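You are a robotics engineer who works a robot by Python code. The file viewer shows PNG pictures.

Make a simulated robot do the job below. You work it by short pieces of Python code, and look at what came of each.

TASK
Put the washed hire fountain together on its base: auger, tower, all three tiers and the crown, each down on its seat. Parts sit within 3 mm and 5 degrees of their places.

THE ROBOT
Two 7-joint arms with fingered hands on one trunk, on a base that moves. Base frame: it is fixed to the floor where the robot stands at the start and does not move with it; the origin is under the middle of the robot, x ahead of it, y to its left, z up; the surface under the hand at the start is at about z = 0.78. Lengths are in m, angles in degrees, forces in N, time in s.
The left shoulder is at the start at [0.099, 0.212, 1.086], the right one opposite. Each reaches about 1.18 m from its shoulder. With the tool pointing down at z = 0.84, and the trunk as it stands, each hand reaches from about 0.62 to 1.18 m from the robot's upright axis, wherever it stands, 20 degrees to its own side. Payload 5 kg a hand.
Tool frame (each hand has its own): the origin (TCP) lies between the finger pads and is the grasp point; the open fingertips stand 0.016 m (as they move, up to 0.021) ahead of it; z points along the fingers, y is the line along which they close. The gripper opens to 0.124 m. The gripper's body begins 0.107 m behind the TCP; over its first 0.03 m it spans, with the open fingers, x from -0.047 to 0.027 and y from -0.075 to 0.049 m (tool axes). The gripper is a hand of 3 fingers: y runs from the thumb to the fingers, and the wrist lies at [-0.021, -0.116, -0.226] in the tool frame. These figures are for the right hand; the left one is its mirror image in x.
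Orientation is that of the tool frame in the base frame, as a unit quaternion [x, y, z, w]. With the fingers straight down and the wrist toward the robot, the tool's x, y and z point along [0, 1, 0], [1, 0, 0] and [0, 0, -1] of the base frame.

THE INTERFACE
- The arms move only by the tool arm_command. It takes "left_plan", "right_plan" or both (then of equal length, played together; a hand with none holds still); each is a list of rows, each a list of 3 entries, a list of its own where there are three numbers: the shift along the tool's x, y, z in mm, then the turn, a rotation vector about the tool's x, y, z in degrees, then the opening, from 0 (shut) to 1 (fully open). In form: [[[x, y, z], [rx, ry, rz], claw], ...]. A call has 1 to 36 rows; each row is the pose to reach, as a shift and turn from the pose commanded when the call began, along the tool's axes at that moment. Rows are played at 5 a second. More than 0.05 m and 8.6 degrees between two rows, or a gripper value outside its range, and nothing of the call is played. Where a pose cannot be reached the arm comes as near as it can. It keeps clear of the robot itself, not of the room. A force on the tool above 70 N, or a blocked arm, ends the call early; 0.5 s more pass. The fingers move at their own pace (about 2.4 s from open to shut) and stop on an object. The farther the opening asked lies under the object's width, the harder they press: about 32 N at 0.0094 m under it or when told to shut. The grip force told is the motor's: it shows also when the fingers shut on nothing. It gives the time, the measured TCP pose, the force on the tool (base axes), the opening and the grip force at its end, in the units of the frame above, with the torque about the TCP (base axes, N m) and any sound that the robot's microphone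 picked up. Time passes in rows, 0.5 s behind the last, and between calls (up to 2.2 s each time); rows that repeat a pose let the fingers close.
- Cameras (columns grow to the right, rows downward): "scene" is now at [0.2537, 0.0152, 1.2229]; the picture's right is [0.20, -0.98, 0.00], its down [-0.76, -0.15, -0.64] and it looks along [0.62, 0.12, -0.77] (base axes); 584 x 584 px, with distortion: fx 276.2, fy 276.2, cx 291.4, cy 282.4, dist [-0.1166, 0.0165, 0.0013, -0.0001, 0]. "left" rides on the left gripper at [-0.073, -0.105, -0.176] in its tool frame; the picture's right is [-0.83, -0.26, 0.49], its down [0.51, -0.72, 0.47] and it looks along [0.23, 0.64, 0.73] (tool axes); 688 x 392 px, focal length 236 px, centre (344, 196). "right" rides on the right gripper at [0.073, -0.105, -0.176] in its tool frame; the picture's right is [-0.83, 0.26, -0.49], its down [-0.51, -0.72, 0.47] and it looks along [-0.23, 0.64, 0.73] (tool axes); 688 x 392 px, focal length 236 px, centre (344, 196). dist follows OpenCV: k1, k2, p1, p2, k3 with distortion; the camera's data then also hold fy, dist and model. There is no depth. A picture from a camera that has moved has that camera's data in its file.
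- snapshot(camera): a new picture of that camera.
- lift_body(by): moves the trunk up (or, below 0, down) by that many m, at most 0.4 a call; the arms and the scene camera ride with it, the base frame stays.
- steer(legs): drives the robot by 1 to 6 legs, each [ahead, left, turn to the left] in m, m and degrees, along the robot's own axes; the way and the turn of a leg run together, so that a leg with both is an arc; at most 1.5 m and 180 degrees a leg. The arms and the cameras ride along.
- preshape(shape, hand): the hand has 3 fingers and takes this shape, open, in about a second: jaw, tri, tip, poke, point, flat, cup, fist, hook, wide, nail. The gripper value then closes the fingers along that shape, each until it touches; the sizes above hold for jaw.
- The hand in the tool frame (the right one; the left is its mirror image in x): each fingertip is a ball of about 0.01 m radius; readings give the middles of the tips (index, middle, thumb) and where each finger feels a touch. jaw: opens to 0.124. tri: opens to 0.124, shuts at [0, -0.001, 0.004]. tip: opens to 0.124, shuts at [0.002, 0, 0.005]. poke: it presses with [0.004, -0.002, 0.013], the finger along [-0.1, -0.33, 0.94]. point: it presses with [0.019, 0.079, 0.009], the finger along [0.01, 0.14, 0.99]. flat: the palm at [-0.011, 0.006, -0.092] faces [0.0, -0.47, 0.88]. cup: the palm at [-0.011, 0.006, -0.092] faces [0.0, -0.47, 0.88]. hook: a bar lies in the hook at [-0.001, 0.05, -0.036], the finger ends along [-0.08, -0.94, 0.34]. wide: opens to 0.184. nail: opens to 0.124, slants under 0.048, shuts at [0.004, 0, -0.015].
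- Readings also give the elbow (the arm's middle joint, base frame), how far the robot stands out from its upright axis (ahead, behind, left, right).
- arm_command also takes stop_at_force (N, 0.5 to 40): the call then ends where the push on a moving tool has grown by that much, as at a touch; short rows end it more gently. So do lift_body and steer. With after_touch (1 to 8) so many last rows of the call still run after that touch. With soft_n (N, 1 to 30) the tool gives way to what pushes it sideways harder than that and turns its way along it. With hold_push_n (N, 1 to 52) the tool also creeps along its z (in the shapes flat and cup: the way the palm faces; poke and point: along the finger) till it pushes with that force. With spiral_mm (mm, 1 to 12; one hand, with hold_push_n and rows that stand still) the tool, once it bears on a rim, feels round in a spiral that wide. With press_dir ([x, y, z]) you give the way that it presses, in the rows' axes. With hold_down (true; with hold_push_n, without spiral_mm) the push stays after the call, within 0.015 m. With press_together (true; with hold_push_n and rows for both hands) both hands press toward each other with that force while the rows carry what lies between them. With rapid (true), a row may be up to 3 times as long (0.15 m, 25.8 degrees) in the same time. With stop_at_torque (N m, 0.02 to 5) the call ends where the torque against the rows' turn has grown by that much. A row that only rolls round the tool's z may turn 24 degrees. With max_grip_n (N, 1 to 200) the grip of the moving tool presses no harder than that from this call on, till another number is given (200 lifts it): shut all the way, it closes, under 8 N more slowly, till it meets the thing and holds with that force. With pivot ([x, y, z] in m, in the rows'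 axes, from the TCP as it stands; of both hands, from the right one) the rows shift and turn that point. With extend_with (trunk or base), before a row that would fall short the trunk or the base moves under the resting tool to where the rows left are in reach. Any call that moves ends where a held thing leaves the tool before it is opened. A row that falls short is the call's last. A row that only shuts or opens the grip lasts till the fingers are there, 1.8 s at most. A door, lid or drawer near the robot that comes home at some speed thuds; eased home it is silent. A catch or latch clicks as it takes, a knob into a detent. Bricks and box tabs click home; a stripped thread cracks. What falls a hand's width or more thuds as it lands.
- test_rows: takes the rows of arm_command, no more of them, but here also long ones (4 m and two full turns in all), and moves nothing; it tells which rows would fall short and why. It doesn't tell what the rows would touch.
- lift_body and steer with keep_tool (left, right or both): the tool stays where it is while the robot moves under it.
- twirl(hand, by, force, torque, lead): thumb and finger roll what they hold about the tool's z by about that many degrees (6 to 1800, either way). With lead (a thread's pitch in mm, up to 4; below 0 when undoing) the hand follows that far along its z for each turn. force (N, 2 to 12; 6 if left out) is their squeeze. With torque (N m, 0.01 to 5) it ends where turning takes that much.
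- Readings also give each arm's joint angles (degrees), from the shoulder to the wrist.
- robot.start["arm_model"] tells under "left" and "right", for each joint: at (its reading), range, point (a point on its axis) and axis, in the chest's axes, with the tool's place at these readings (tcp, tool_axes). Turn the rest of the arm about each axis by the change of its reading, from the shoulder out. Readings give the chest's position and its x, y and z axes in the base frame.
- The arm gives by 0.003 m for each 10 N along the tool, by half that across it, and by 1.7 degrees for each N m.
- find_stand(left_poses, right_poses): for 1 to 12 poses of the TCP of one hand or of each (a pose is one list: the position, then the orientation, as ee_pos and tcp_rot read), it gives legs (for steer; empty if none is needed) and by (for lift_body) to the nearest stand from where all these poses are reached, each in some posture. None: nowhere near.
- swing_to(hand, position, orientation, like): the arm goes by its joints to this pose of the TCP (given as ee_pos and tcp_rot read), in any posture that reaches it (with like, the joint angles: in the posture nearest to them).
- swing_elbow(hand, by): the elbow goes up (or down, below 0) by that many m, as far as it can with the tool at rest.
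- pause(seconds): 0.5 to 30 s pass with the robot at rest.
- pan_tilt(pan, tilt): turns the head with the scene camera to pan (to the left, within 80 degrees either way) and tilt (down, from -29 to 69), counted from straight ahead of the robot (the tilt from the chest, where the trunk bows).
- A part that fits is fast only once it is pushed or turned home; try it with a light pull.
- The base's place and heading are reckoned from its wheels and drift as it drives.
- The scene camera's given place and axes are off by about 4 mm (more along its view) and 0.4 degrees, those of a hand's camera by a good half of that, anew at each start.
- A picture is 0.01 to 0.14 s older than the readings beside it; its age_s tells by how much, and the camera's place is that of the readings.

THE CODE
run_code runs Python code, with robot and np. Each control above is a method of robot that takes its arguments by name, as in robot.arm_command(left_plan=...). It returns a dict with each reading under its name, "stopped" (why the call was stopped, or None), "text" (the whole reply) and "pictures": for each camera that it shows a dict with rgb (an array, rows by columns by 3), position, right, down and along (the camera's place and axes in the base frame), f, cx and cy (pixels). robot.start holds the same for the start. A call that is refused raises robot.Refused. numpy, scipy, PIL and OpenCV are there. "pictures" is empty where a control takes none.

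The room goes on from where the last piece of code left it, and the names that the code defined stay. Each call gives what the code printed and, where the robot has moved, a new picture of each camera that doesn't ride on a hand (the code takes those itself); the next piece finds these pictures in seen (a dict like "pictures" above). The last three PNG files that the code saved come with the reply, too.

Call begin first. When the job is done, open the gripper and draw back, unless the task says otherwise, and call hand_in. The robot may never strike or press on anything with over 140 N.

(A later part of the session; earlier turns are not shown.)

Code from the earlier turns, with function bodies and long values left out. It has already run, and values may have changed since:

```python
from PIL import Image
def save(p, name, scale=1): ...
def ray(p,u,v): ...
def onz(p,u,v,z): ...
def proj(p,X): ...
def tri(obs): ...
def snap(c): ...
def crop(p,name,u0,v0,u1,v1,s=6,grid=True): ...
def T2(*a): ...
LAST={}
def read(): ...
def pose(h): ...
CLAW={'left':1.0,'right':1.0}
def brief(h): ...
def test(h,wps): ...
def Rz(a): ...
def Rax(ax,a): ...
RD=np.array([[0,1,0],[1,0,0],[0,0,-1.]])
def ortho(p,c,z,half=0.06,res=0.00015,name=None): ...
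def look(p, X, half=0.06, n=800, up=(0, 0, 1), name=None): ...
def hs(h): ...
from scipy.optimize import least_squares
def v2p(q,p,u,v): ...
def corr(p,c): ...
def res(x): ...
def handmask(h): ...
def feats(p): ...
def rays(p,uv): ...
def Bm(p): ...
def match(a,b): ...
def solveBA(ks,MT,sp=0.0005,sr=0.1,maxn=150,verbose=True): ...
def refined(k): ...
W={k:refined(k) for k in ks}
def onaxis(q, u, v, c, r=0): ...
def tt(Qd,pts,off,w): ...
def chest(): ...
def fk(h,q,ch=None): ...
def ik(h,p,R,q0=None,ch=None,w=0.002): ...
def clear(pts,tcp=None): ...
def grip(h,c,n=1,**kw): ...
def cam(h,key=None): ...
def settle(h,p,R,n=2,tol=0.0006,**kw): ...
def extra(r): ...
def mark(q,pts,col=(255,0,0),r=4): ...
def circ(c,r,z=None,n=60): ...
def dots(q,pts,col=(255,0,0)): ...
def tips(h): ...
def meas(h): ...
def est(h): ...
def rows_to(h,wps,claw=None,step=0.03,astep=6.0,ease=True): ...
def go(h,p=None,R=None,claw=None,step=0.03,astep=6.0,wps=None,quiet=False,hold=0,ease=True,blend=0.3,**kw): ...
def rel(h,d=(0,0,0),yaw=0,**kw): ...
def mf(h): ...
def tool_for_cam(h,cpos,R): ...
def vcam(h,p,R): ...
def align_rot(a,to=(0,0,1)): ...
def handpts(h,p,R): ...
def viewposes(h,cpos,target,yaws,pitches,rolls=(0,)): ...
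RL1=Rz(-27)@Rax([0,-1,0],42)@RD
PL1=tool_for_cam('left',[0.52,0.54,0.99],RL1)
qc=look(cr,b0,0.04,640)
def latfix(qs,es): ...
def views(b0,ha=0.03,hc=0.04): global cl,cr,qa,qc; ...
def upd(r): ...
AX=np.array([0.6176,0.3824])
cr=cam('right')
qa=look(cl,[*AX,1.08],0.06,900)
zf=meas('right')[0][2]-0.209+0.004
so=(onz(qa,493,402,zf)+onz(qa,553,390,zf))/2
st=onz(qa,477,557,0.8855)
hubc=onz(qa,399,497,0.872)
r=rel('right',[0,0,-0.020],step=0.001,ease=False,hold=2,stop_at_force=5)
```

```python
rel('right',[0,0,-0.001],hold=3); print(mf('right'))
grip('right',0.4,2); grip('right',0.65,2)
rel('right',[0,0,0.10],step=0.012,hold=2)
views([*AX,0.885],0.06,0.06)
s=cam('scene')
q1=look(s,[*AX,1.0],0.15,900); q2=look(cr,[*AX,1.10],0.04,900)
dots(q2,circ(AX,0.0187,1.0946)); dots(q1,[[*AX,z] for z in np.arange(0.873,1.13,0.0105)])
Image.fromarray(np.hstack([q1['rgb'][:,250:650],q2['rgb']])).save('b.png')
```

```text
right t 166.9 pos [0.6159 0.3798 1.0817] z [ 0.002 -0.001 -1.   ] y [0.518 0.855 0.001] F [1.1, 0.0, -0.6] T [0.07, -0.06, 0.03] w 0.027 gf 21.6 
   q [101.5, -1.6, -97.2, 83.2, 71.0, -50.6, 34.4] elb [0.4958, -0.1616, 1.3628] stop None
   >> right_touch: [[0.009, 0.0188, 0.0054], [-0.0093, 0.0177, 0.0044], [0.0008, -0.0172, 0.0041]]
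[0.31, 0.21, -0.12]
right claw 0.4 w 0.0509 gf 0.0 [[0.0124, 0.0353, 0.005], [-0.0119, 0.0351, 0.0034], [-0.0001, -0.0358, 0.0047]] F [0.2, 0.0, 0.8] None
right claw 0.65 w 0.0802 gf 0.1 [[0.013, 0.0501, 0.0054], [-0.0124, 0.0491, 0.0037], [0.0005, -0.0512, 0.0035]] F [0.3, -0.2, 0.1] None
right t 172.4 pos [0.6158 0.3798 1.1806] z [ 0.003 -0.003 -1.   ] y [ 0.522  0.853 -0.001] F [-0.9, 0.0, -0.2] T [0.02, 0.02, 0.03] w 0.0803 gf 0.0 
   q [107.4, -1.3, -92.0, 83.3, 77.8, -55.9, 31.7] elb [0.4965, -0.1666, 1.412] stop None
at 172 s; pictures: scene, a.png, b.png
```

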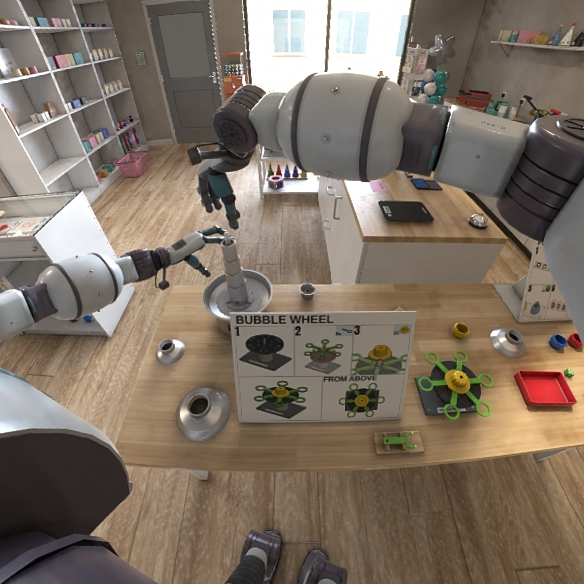

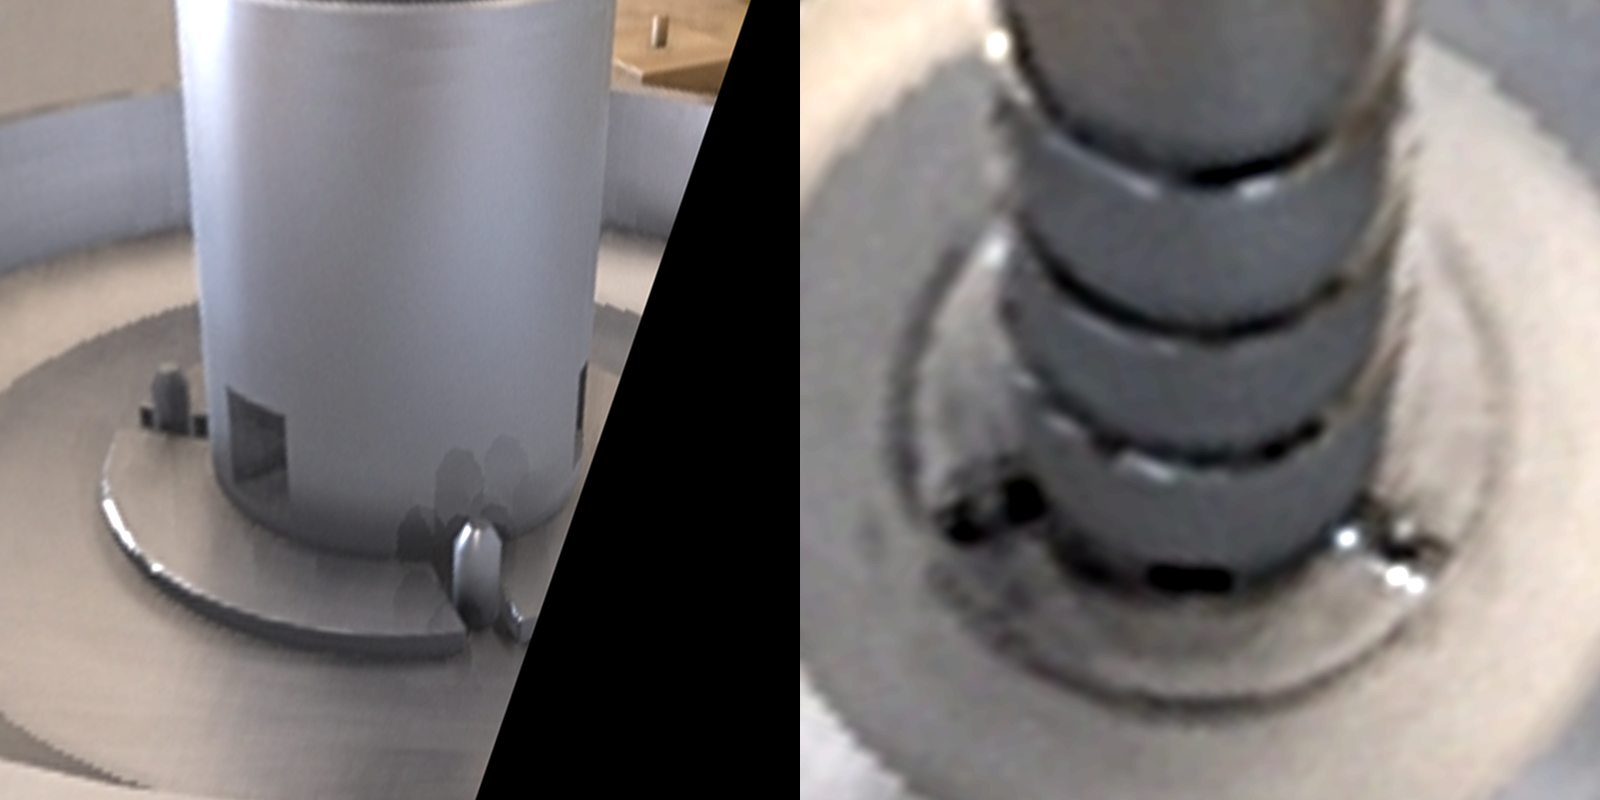

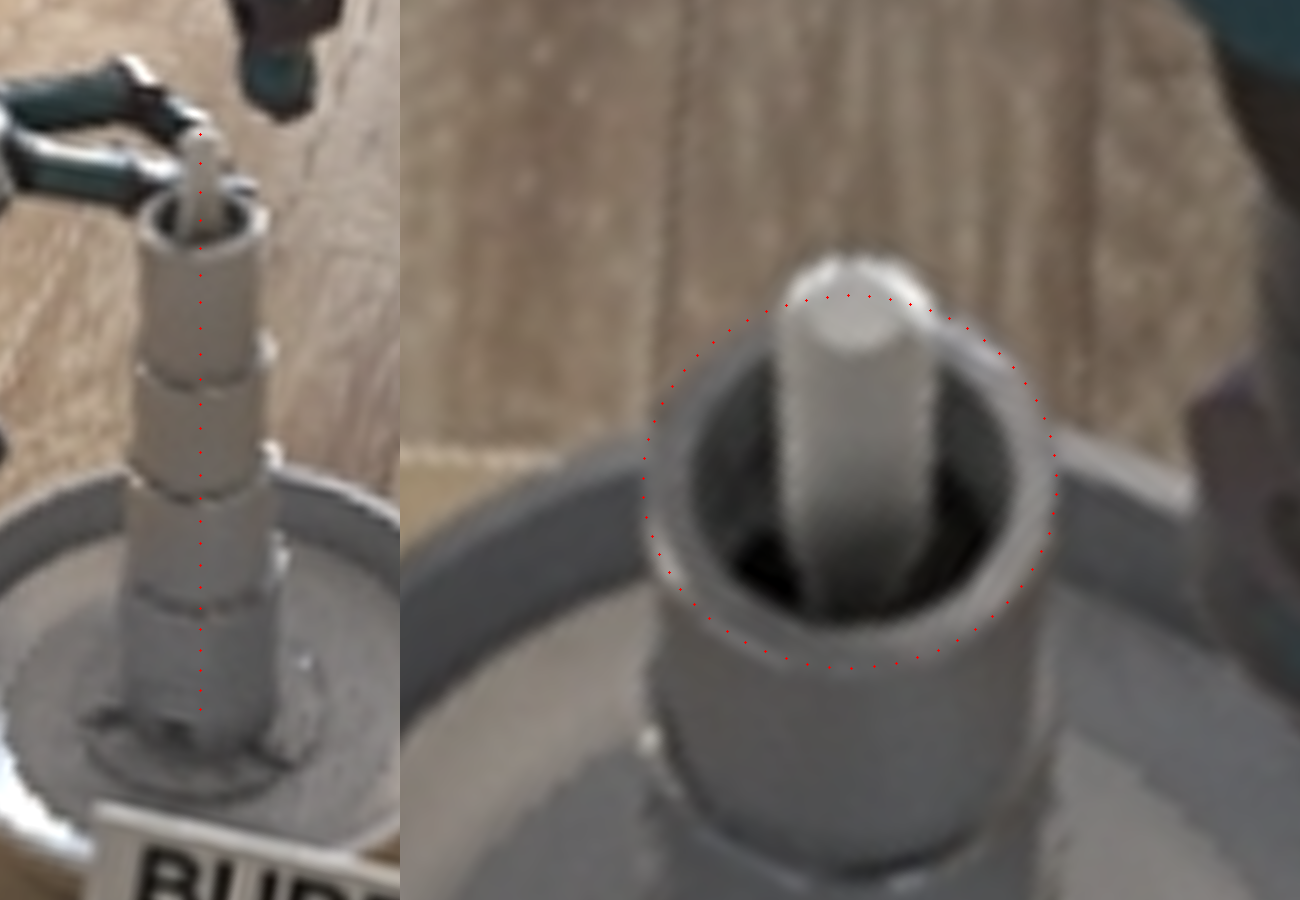

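```python
go('right',wps=[([0.66,0.30,1.22],Rz(55)@RD),([0.78,-0.25,1.18],Rz(10)@RD)],step=0.035)
go('right',wps=[([0.82,-0.56,1.12],RD),([0.82,-0.58,0.99],RD)],hold=2)
M1=cam('right','m1'); save(M1,'a.png',2)
BIG=np.array([0.2936,0.3358,0.82]); SM=np.array([0.4129,0.5362,0.81]); MED=np.array([0.803,-0.483,0.81])
def Rgrip(h,az,tilt):
    z=Rz(az)@np.array([np.sin(np.radians(tilt)),0,-np.cos(np.radians(tilt))])
    y=Rz(az)@np.array([0,1.,0])*(1 if h=='left' else -1)
    return np.stack([np.cross(y,z),y,z],1)
for az in (-30,-45,-60,-75,-90):
    R=Rgrip('left',az,55)
    for nm,p in [('bigpick',[0.294,0.336,0.835]),('smallpick',[0.413,0.536,0.82]),('place',[*AX,0.965]),('high',[*AX,1.2])]:
        q_,e,pts=ik('left',np.array(p),R); print(az,nm,round(e,1),q_.round(0),pts[3].round(2),clear(pts,np.array(p)))
```

```text
right t 177.9 pos [ 0.7805 -0.2496  1.1785] z [-0.004 -0.005 -1.   ] y [ 0.985  0.173 -0.005] F [0.2, 0.3, 0.4] T [-0.01, -0.02, -0.01] w 0.0803 gf 0.0 
   q [108.7, 53.3, -95.8, 98.1, 71.6, -60.3, 40.8] elb [0.3305, -0.5709, 1.4023] stop None
right t 182.4 pos [ 0.8187 -0.5796  0.9885] z [-0.006 -0.    -1.   ] y [ 1.     0.003 -0.006] F [-0.5, 0.3, -0.9] T [0.02, -0.01, 0.01] w 0.0803 gf 0.1 
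   q [93.7, 61.9, -97.3, 68.7, 85.4, -39.2, 10.4] elb [0.2779, -0.6173, 1.3224] stop None
-30 bigpick 0.0 [ -5.  77. -65. 133. 123.  76.   9.] [-0.    0.67  1.23] [0.512 0.301 0.093]
-30 smallpick 0.0 [  8.  89. -65. 114. 127.  54.  30.] [0.03 0.69 1.32] [0.517 0.328 0.277]
-30 place 0.0 [ -1.  36.   3. 124.   3. -53. 105.] [-0.03  0.49  0.98] [0.448 0.108 0.091]
-30 high 0.0 [ 14.  65.   1. 136.  24. -73. 122.] [0.07 0.65 1.16] [0.474 0.278 0.225]
-45 bigpick 0.0 [ -1.  84. -69. 130. 114.  63.  15.] [0.01 0.68 1.28] [0.515 0.316 0.093]
-45 smallpick 0.0 [  9.  91. -66. 108. 106.  43.  43.] [0.03 0.69 1.33] [0.52  0.375 0.288]
-45 place 0.0 [ -4.  52.  -0. 120.  18. -37. 103.] [-0.02  0.59  1.07] [0.485 0.159 0.133]
-45 high 0.0 [ 43.  94. -41. 132.  28. -39. 137.] [0.04 0.69 1.39] [0.525 0.301 0.234]
-60 bigpick 0.0 [  2.  88. -70. 126. 101.  50.  23.] [0.02 0.69 1.31] [0.518 0.328 0.093]
-60 smallpick 0.0 [ 10.  91. -65. 101.  78.  37.  63.] [0.03 0.69 1.33] [0.519 0.415 0.289]
-60 place 0.0 [  1.  71. -14. 113.  30. -16. 103.] [0.03 0.66 1.2 ] [0.497 0.207 0.168]
-60 high 0.0 [ 39.  96. -39. 125.  51. -20. 110.] [0.03 0.69 1.4 ] [0.527 0.329 0.241]
-75 bigpick 0.0 [  6.  91. -69. 121.  82.  38.  37.] [0.03 0.69 1.33] [0.52  0.333 0.093]
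-75 smallpick 0.0 [ 11.  89. -61.  93.  45.  38.  87.] [0.04 0.69 1.32] [0.517 0.448 0.289]
-75 place 0.0 [ 65.  82. -87. 105.  13.   6. 127.] [0.1  0.68 1.31] [0.497 0.253 0.194]
-75 high 0.0 [ -1. 116. -14. 116.  47.  12. 119.] [0.1  0.65 1.55] [0.531 0.36  0.243]
-90 bigpick 0.0 [  9.  91. -67. 116.  52.  31.  61.] [0.03 0.69 1.34] [0.52  0.332 0.093]
-90 smallpick 0.0 [ 16.  85. -59.  84.  16.  45. 106.] [0.04 0.68 1.29] [0.511 0.471 0.289]
-90 place 0.0 [ 57.  79. -73.  96. -21.  25. 153.] [0.12 0.67 1.28] [0.484 0.295 0.21 ]
-90 high 0.0 [-12. 122.  -9. 107.  35.  32. 127.] [0.15 0.62 1.58] [0.529 0.391 0.243]
at 182 s; pictures: scene, a.png
```

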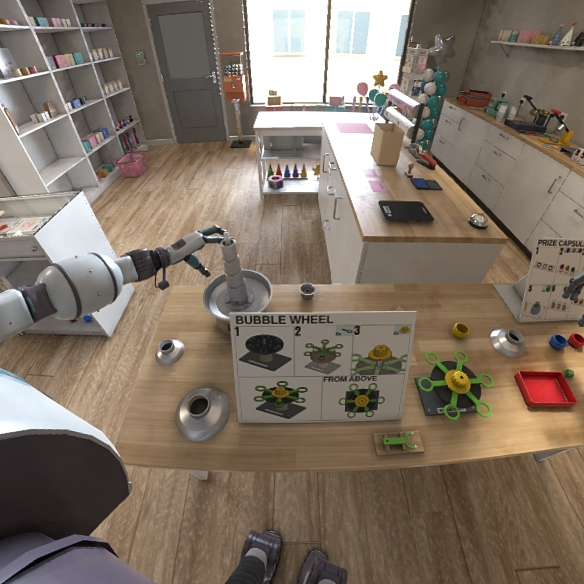

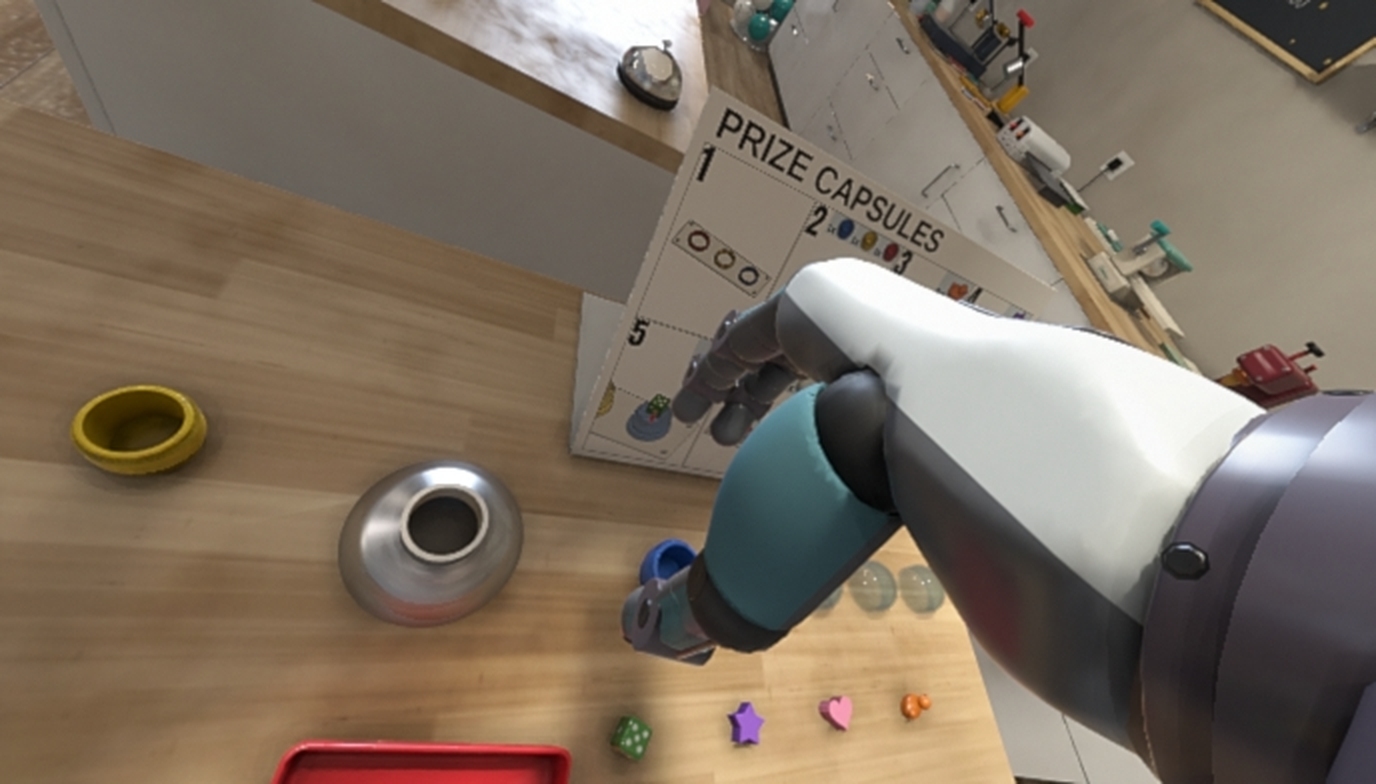

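```python
print('card2 BL',onz(M1,572/2,455/2,0.78),'TL',tri([(M1,712/2,88/2),(W['1scene'],1020/2,349/2)]))
RG=Rgrip('left',-62,55)
wps=[([0.68,0.60,1.03],Rz(-30)@Rax([0,-1,0],42)@RD),([0.42,0.62,0.95],RG)]
t=test('left',wps); print(t); assert t.startswith('every')
go('left',wps=wps,hold=2)
S1=cam('left','s1'); save(S1,'a.png',2)
t=test('left',[([0.28,0.44,0.93],RG)]); print(t); assert t.startswith('every')
go('left',[0.28,0.44,0.93],RG,hold=2)
G1=cam('left','g1'); save(G1,'b.png',2)
```

```text
card2 BL [ 0.9177 -0.5473  0.78  ] TL (array([ 1.0493, -0.4922,  1.0462]), [0.0005513258592896104, 0.0005513258592896301])
every row is in reach
left fingertips at the last pose, as now bent (base frame): [[0.486, 0.645, 0.953], [0.48, 0.657, 0.932], [0.357, 0.583, 0.947]]
left t 187.3 pos [0.4192 0.6184 0.9493] z [ 0.388 -0.722 -0.573] y [0.882 0.471 0.004] F [-0.2, 0.2, 0.4] T [-0.02, 0.04, 0.0] w 0.1237 gf 0.1 
   q [10.0, 105.5, -63.8, 101.3, 67.1, 41.7, 82.7] elb [0.0387, 0.6814, 1.4595] stop None
every row is in reach
left fingertips at the last pose, as now bent (base frame): [[0.347, 0.465, 0.933], [0.341, 0.477, 0.912], [0.217, 0.403, 0.927]]
left t 189.9 pos [0.2802 0.4402 0.9274] z [ 0.389 -0.723 -0.571] y [0.882 0.472 0.003] F [0.6, -0.6, 0.0] T [0.0, 0.02, 0.01] w 0.1237 gf 0.0 
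   q [10.6, 106.2, -80.4, 126.7, 87.2, 51.0, 44.9] elb [0.0297, 0.6812, 1.4619] stop None
at 190 s; pictures: scene, a.png, b.png
```

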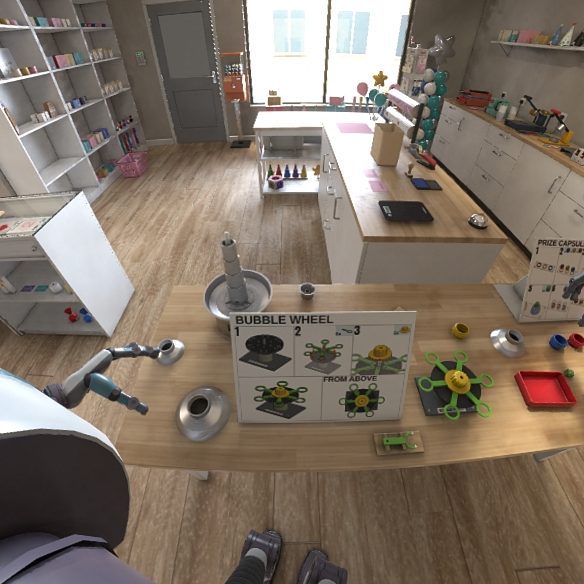

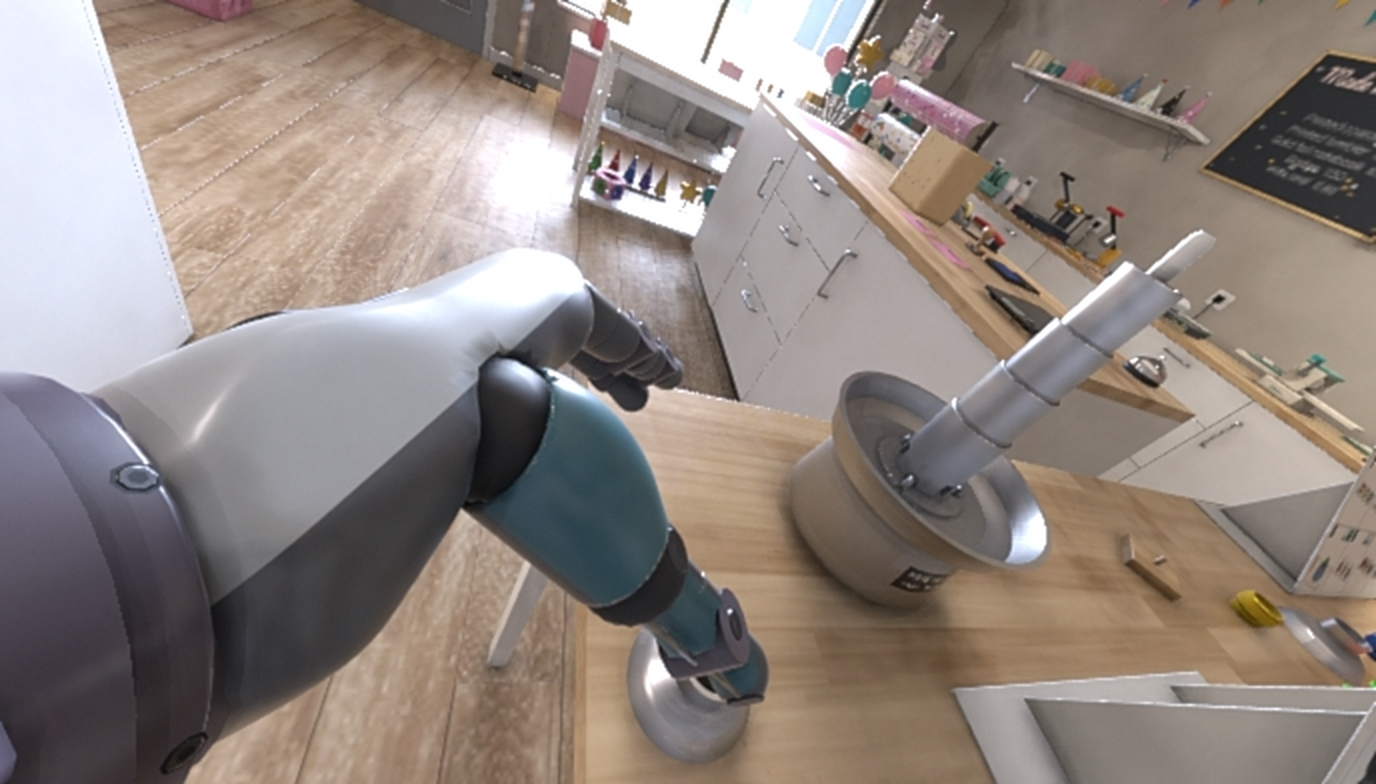

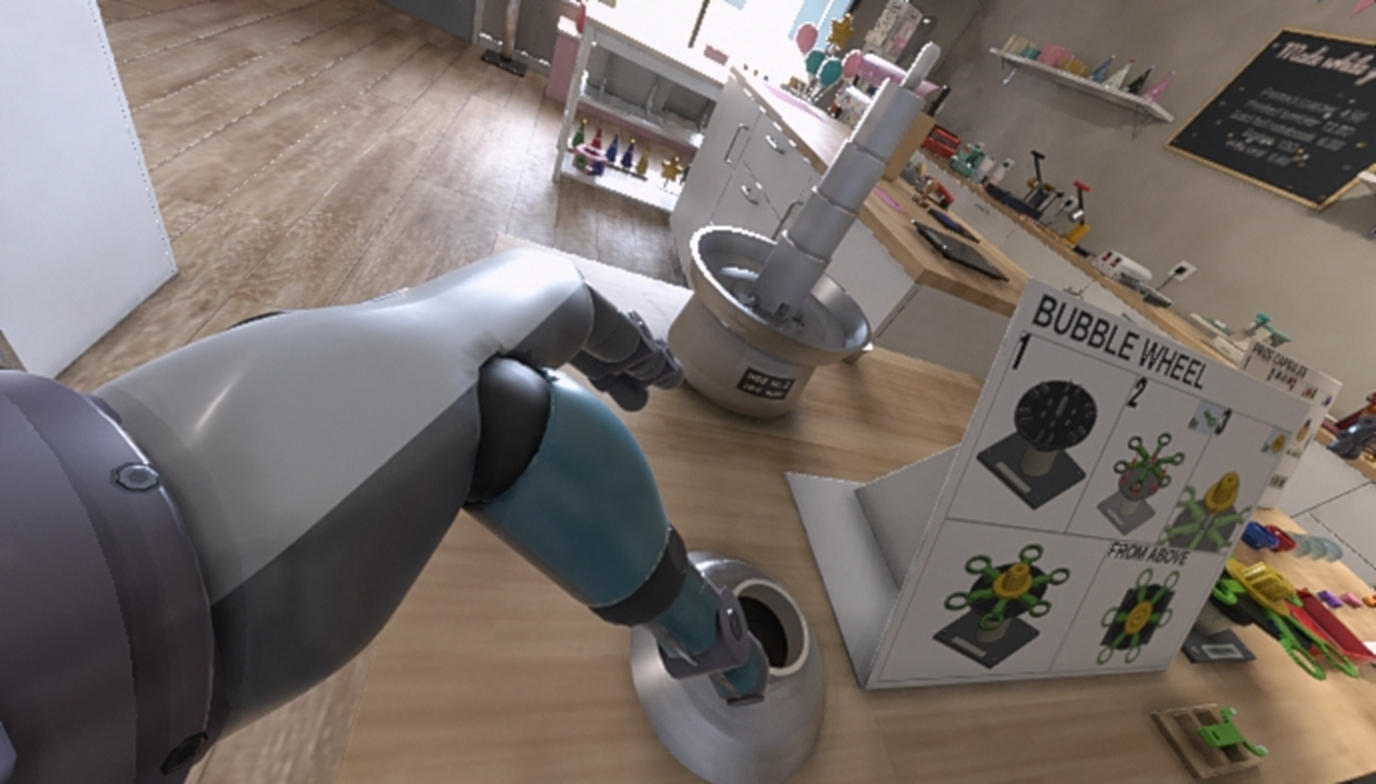

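```python
t=test('left',[([0.24,0.50,0.85],RG)]); print(t); assert t.startswith('every')
go('left',[0.24,0.50,0.85],RG,hold=2)
G2=cam('left','g2'); save(G2,'a.png',2)
s=cam('scene','sc2')
qa=look(G2,BIG,0.09,800); qb=look(s,BIG,0.09,800)
Image.fromarray(np.hstack([qa['rgb'],qb['rgb']])).save('b.png')
```

```text
every row is in reach
left fingertips at the last pose, as now bent (base frame): [[0.307, 0.525, 0.854], [0.301, 0.537, 0.833], [0.177, 0.463, 0.848]]
left t 191.6 pos [0.2383 0.4986 0.8496] z [ 0.385 -0.725 -0.571] y [0.883 0.469 0.002] F [0.2, -0.1, 0.1] T [-0.01, 0.02, 0.02] w 0.1237 gf 0.0 
   q [7.3, 98.5, -83.7, 112.5, 79.4, 57.2, 52.2] elb [0.027, 0.6929, 1.3957] stop None
at 192 s; pictures: scene, a.png, b.png
```

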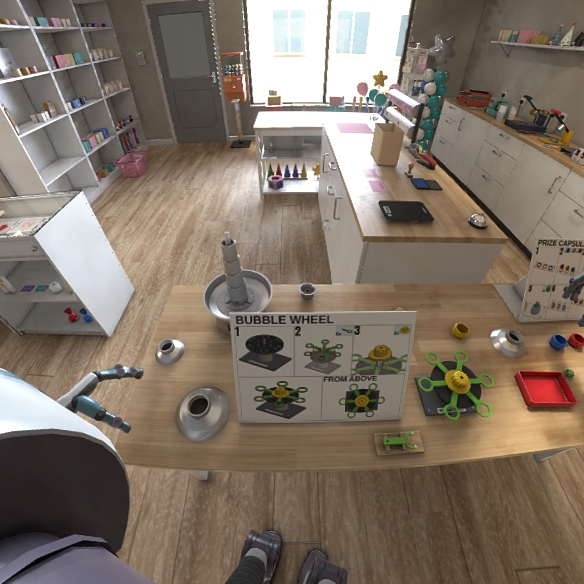

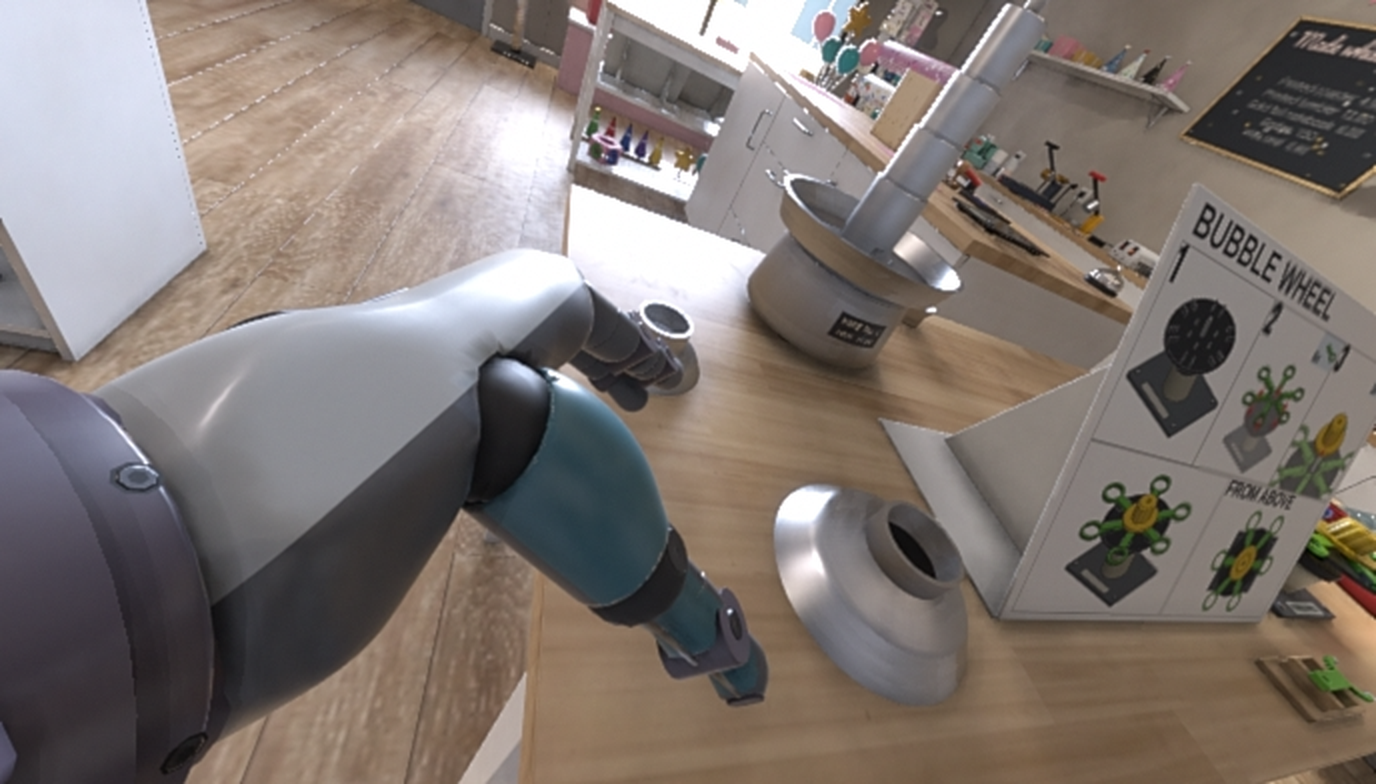

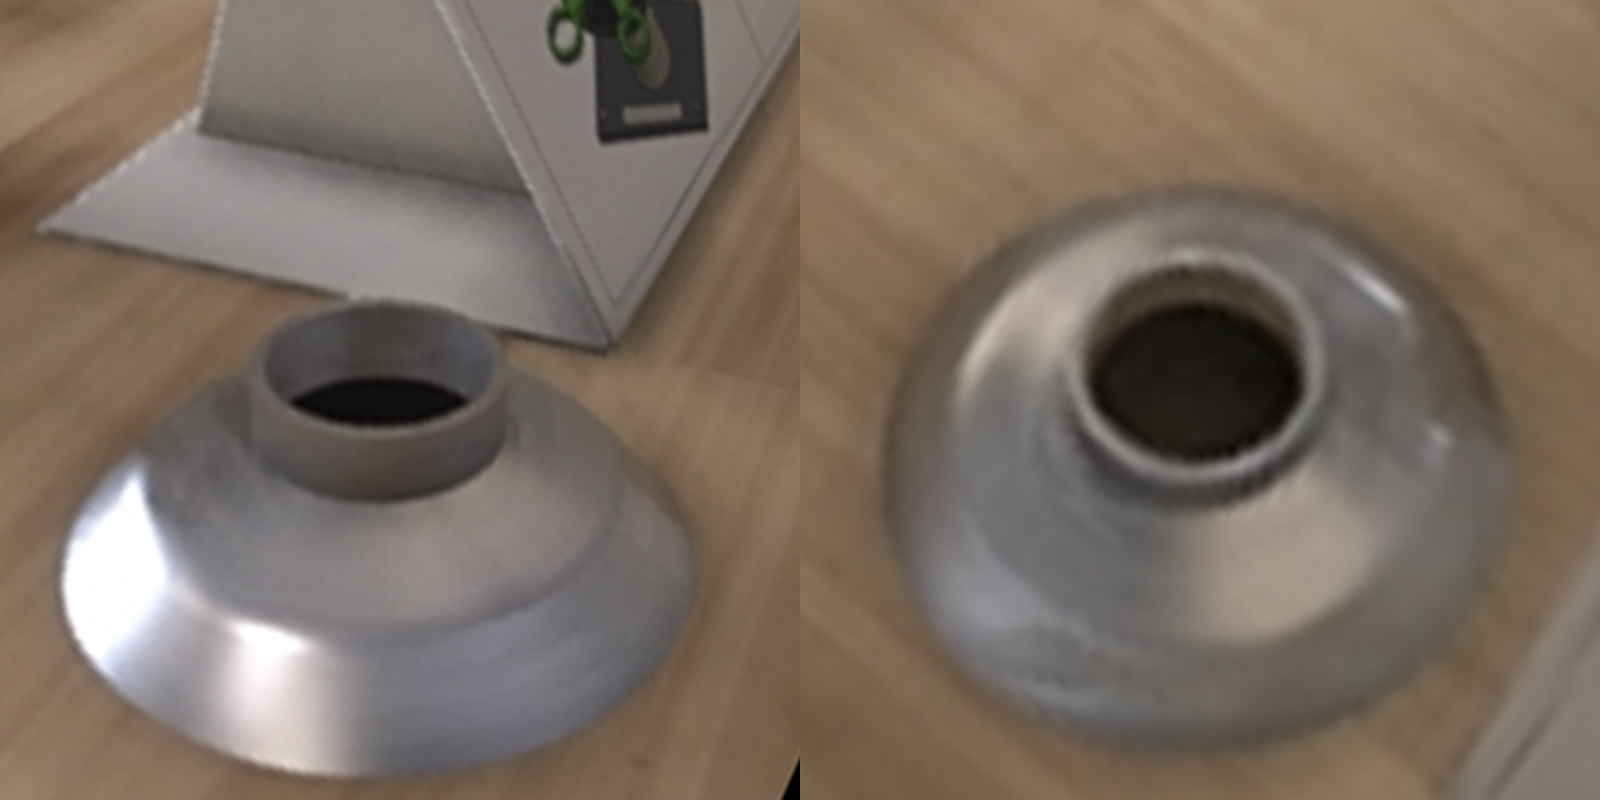

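```python
def fitcirc(obs,x0,fix={}):
    names=['x','y','z','r']; free=[i for i,n in enumerate(names) if n not in fix]
    def full(x):
        v=np.array(x0,float); v[free]=x
        for n,val in fix.items(): v[names.index(n)]=val
        return v
    def f(x):
        v=full(x); r=[]
        for q,pts in obs:
            C=proj(q,circ(v[:3],v[3],n=720))
            D=np.linalg.norm(q['position']-v[:3])/q['f']*1000
            for u in pts:
                d=np.linalg.norm(C-u,axis=1); i=np.argmin(d); t=C[(i+1)%720]-C[i-1]; t/=np.linalg.norm(t)
                r.append((t[0]*(u[1]-C[i][1])-t[1]*(u[0]-C[i][0]))*D)
        return np.array(r)
    s=least_squares(f,np.array(x0,float)[free],x_scale=0.001,diff_step=None)
    v=full(s.x); print(v,'rms mm',np.sqrt(np.mean(s.fun**2)).round(2)); return v
ti=fitcirc([(qa,[(266,366),(496,366),(381,305),(380,425)]),(qb,[(286,362),(510,362),(398,264),(398,464)])],[0.294,0.336,0.835,0.025])
to=fitcirc([(qa,[(251,368),(510,368),(380,436)]),(qb,[(268,362),(526,362),(398,246),(398,480)])],ti,dict(z=ti[2]))
fx=dict(x=ti[0],y=ti[1])
cb=fitcirc([(qa,[(380,503),(280,473),(480,473)])],[*ti[:2],0.815,to[3]],dict(r=to[3],**fx))
sk=fitcirc([(qa,[(63,580),(694,580),(380,776),(150,712),(610,708)]),(qb,[(88,470),(712,470),(400,750)])],[*ti[:2],0.78,0.075])
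md=fitcirc([(qa,[(380,635),(623,490),(143,490),(550,585),(200,585)])],[*ti[:2],0.80,0.058],fx)
look(G2,[0.54,0.355,0.82],0.04,600,name='a.png');
```

```text
[0.2953 0.3396 0.8312 0.025 ] rms mm 0.32
[0.2952 0.3399 0.8312 0.0287] rms mm 0.39
[0.2953 0.3396 0.8145 0.0287] rms mm 0.32
[0.296  0.3403 0.7812 0.0739] rms mm 0.31
[0.2953 0.3396 0.8017 0.0549] rms mm 0.63
at 192 s; pictures: a.png
```

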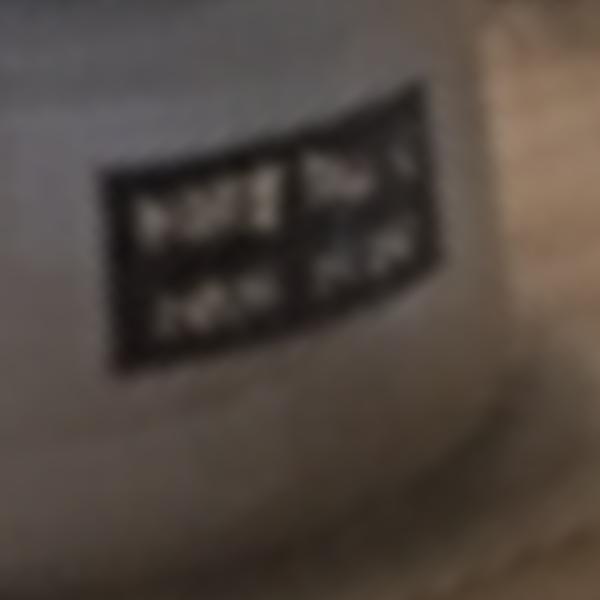

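```python
go('left',[0.25,0.46,0.90],RG)
upd(robot.preshape(shape='tip',hand='left')); CLAW['left']=1.0
grip('left',0.7,2)
BC=np.array([0.2953,0.3398,0.8245])
pg=BC-RG@np.array([0,-0.0005,0.0048])
t=test('left',[(pg+[0,0,0.04],RG),(pg,RG)]); print(t); assert t.startswith('every')
go('left',pg+[0,0,0.035],RG,step=0.02,hold=2)
c=cam('left'); s=cam('scene')
qa=look(c,BC+[0,0,0.015],0.08,800); qb=look(s,BC+[0,0,0.015],0.11,800)
for q in (qa,qb): dots(q,circ(BC,0.0287,0.8312)); mark(q,tips('left'),(0,255,0))
Image.fromarray(np.hstack([qa['rgb'],qb['rgb']])).save('a.png'); print(tips('left'))
```

```text
left t 193.0 pos [0.2511 0.458  0.8992] z [ 0.386 -0.722 -0.574] y [0.882 0.47  0.001] F [0.7, 0.2, 0.5] T [-0.02, 0.01, -0.01] w 0.1237 gf 0.2 
   q [8.2, 103.7, -82.8, 122.3, 83.7, 55.2, 46.6] elb [0.0313, 0.6833, 1.4417] stop None
left claw 0.7 w 0.0846 gf 0.1 [[-0.0002, 0.0534, 0.0048], [0.0127, -0.0046, -0.0566], [0.0, -0.0539, 0.0038]] F [0.3, -0.4, 0.2] None
every row is in reach
left fingertips at the last pose, as now bent (base frame): [[0.343, 0.365, 0.823], [0.265, 0.389, 0.848], [0.248, 0.315, 0.824]]
left t 198.1 pos [0.2938 0.3429 0.8603] z [ 0.385 -0.723 -0.574] y [0.884 0.468 0.002] F [-0.5, -0.3, -0.6] T [0.01, 0.03, -0.01] w 0.0846 gf 0.1 
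   q [10.8, 92.2, -78.4, 127.9, 99.3, 48.6, 25.0] elb [0.0248, 0.6903, 1.3455] stop None
[[0.3429 0.3643 0.8578]
 [0.2646 0.3881 0.8824]
 [0.2476 0.3149 0.858 ]]
at 198 s; pictures: scene, a.png
```

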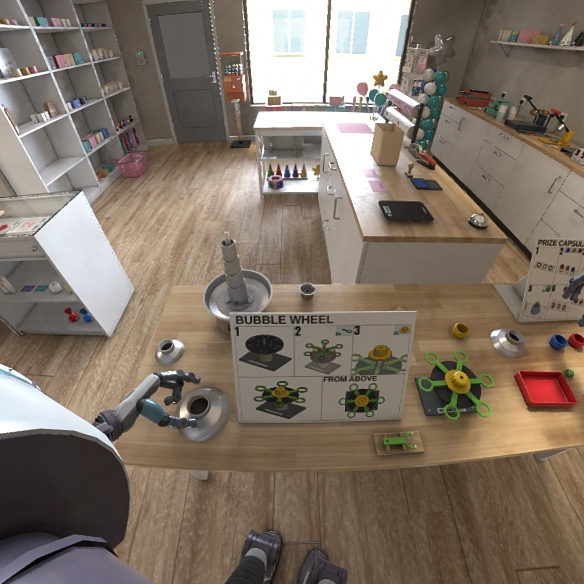

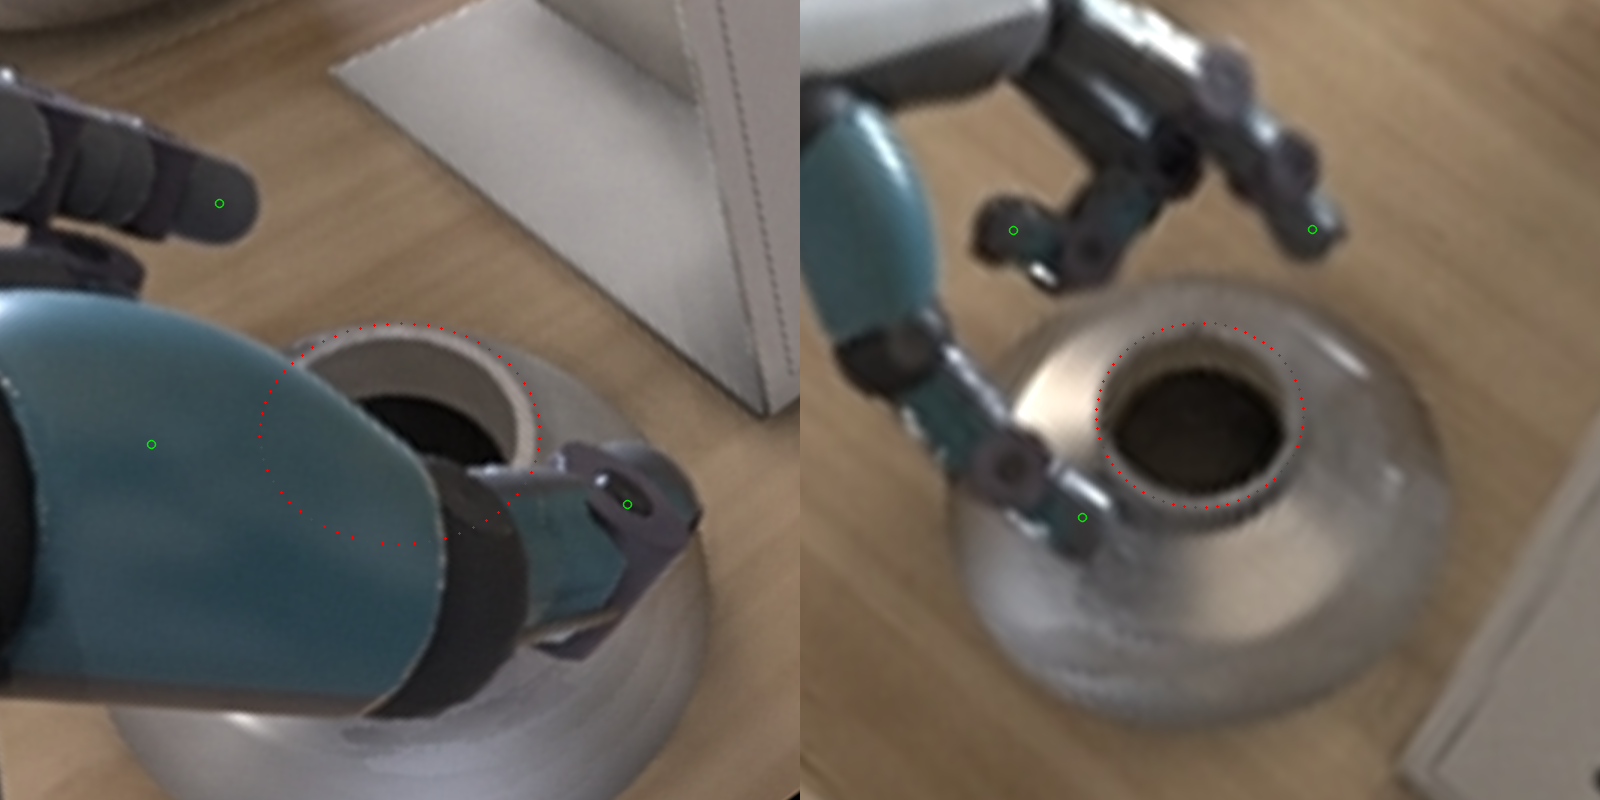

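```python
go('left',pg,RG,step=0.006,hold=2,stop_at_force=3); print(tips('left'))
grip('left',0.55,2)
grip('left',0.0,8,max_grip_n=18)
c=cam('left'); s=cam('scene')
qa=look(c,BC,0.08,800); qb=look(s,BC,0.11,800)
for q in (qa,qb): dots(q,circ(BC,0.0287,0.8312)); mark(q,tips('left'),(0,255,0))
Image.fromarray(np.hstack([qa['rgb'],qb['rgb']])).save('a.png'); print(tips('left'),mf('left'))
tp,tR=meas('left'); print([tp+tR@np.array(x) for x in LAST['left_touch'] if x is not None])
```

```text
left t 200.4 pos [0.2938 0.343  0.829 ] z [ 0.388 -0.723 -0.571] y [0.882 0.471 0.004] F [0.7, 1.4, -0.4] T [0.01, 0.0, -0.02] w 0.0846 gf 0.0 
   q [10.4, 88.3, -78.3, 123.7, 98.2, 48.3, 25.5] elb [0.0267, 0.6904, 1.3112] stop None
[[0.3428 0.3646 0.8266]
 [0.2644 0.3882 0.8509]
 [0.2477 0.3149 0.8266]]
left claw 0.55 w 0.0671 gf 0.1 [[0.0003, 0.0429, 0.0047], [0.0127, -0.0046, -0.0566], [-0.0001, -0.0459, 0.0042]] F [-0.1, -0.7, -0.3] None
   >> left_touch: [[-0.0012, 0.0286, 0.0051], -, [0.0005, -0.028, 0.0033]]
left claw 0.0 w 0.0501 gf 18.3 [[0.0001, 0.0339, 0.0055], [0.0131, -0.0032, -0.0711], [-0.0004, -0.036, 0.0031]] F [-0.3, -0.1, -0.4] None
[[0.326  0.3551 0.8259]
 [0.2601 0.3996 0.8589]
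 [0.2635 0.3237 0.8274]] [0.13, -0.06, 0.16]
[array([0.3215, 0.3523, 0.8272]), array([0.2704, 0.3278, 0.8266])]
at 204 s; pictures: scene, a.png
```

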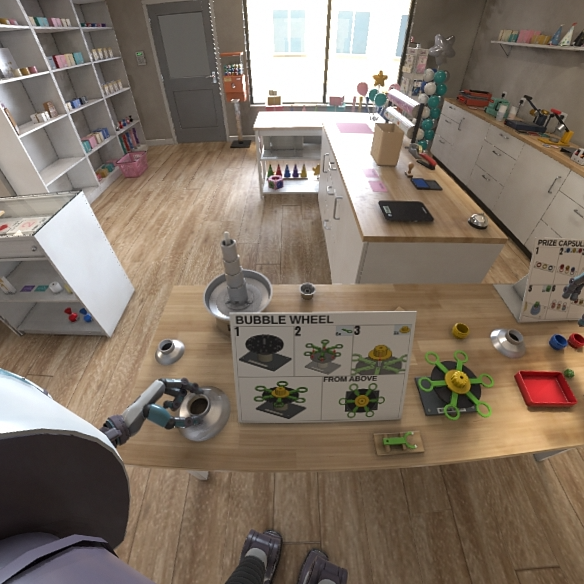

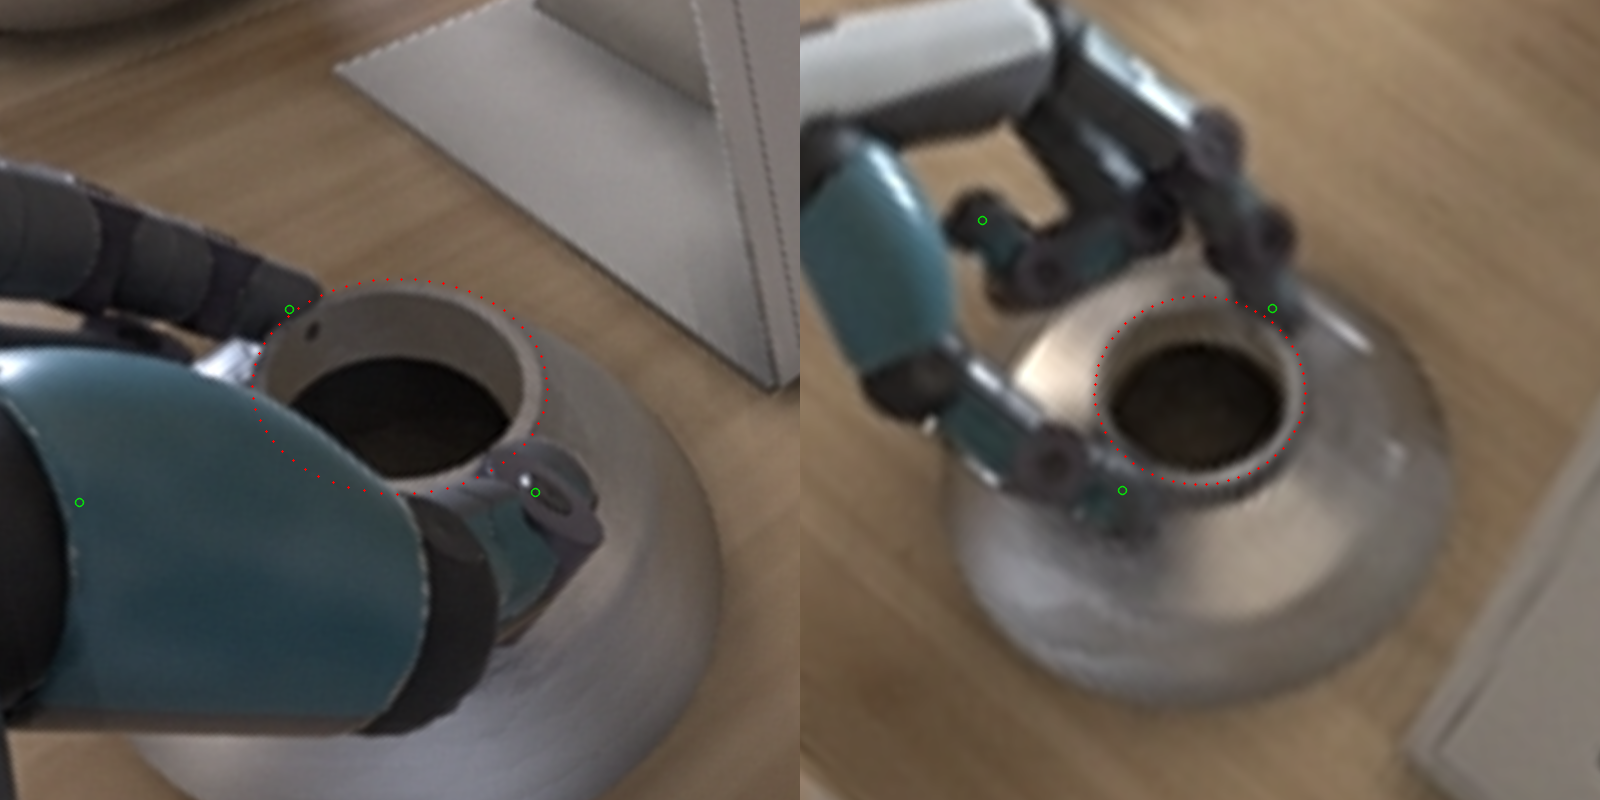

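```python
grip('left',0.55,2)
rel('left',[0,0,-0.003],hold=2,stop_at_force=3)
grip('left',0.0,8,max_grip_n=10)
tp,tR=meas('left'); print([tp+tR@np.array(x) for x in LAST['left_touch'] if x is not None])
c0=cam('left')
rel('left',[0,0,0.015],step=0.003,hold=4); print(mf('left'))
c=cam('left'); s=cam('scene')
qa=look(c0,BC,0.08,800); qb=look(c,BC+[0,0,0.015],0.08,800)
dots(qa,circ(BC,0.0287,0.8312)); dots(qb,circ(BC,0.0287,0.8312+0.015)); dots(qa,circ(BC,0.074,0.781,100)); dots(qb,circ(BC,0.074,0.796,100))
Image.fromarray(np.hstack([qa['rgb'],qb['rgb']])).save('a.png')
```

```text
left claw 0.55 w 0.0681 gf 0.0 [[-0.0001, 0.0447, 0.0055], [0.0126, -0.0037, -0.0571], [0.0001, -0.0463, 0.0031]] F [-0.1, 0.2, -0.3] None
left t 206.6 pos [0.2938 0.3447 0.8249] z [ 0.388 -0.723 -0.571] y [0.882 0.471 0.004] F [1.2, -0.9, 0.1] T [0.01, 0.01, 0.0] w 0.0681 gf 0.2 
   q [10.3, 88.0, -78.3, 123.3, 98.0, 48.3, 25.6] elb [0.0261, 0.6888, 1.3089] stop None
   >> left_touch: [[-0.0014, 0.028, 0.005], -, [0.0001, -0.029, 0.0027]]
left claw 0.0 w 0.0507 gf 9.8 [[-0.0002, 0.0346, 0.0051], [0.0122, -0.0031, -0.0709], [0.0002, -0.0362, 0.003]] F [0.9, -0.9, -0.5] None
[array([0.3208, 0.3536, 0.8232]), array([0.2692, 0.3292, 0.8231])]
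left t 211.5 pos [0.2935 0.3421 0.8399] z [ 0.388 -0.723 -0.571] y [0.882 0.471 0.004] F [-0.3, 0.3, -1.1] T [-0.01, 0.0, 0.0] w 0.0507 gf 9.6 
   q [10.2, 89.6, -78.1, 125.2, 98.6, 48.4, 25.2] elb [0.0268, 0.6889, 1.3202] stop None
   >> left_touch: [[-0.001, 0.0264, 0.0053], -, [0.0006, -0.0291, 0.0032]]
[0.09, 0.17, -1.33]
at 212 s; pictures: scene, a.png
```

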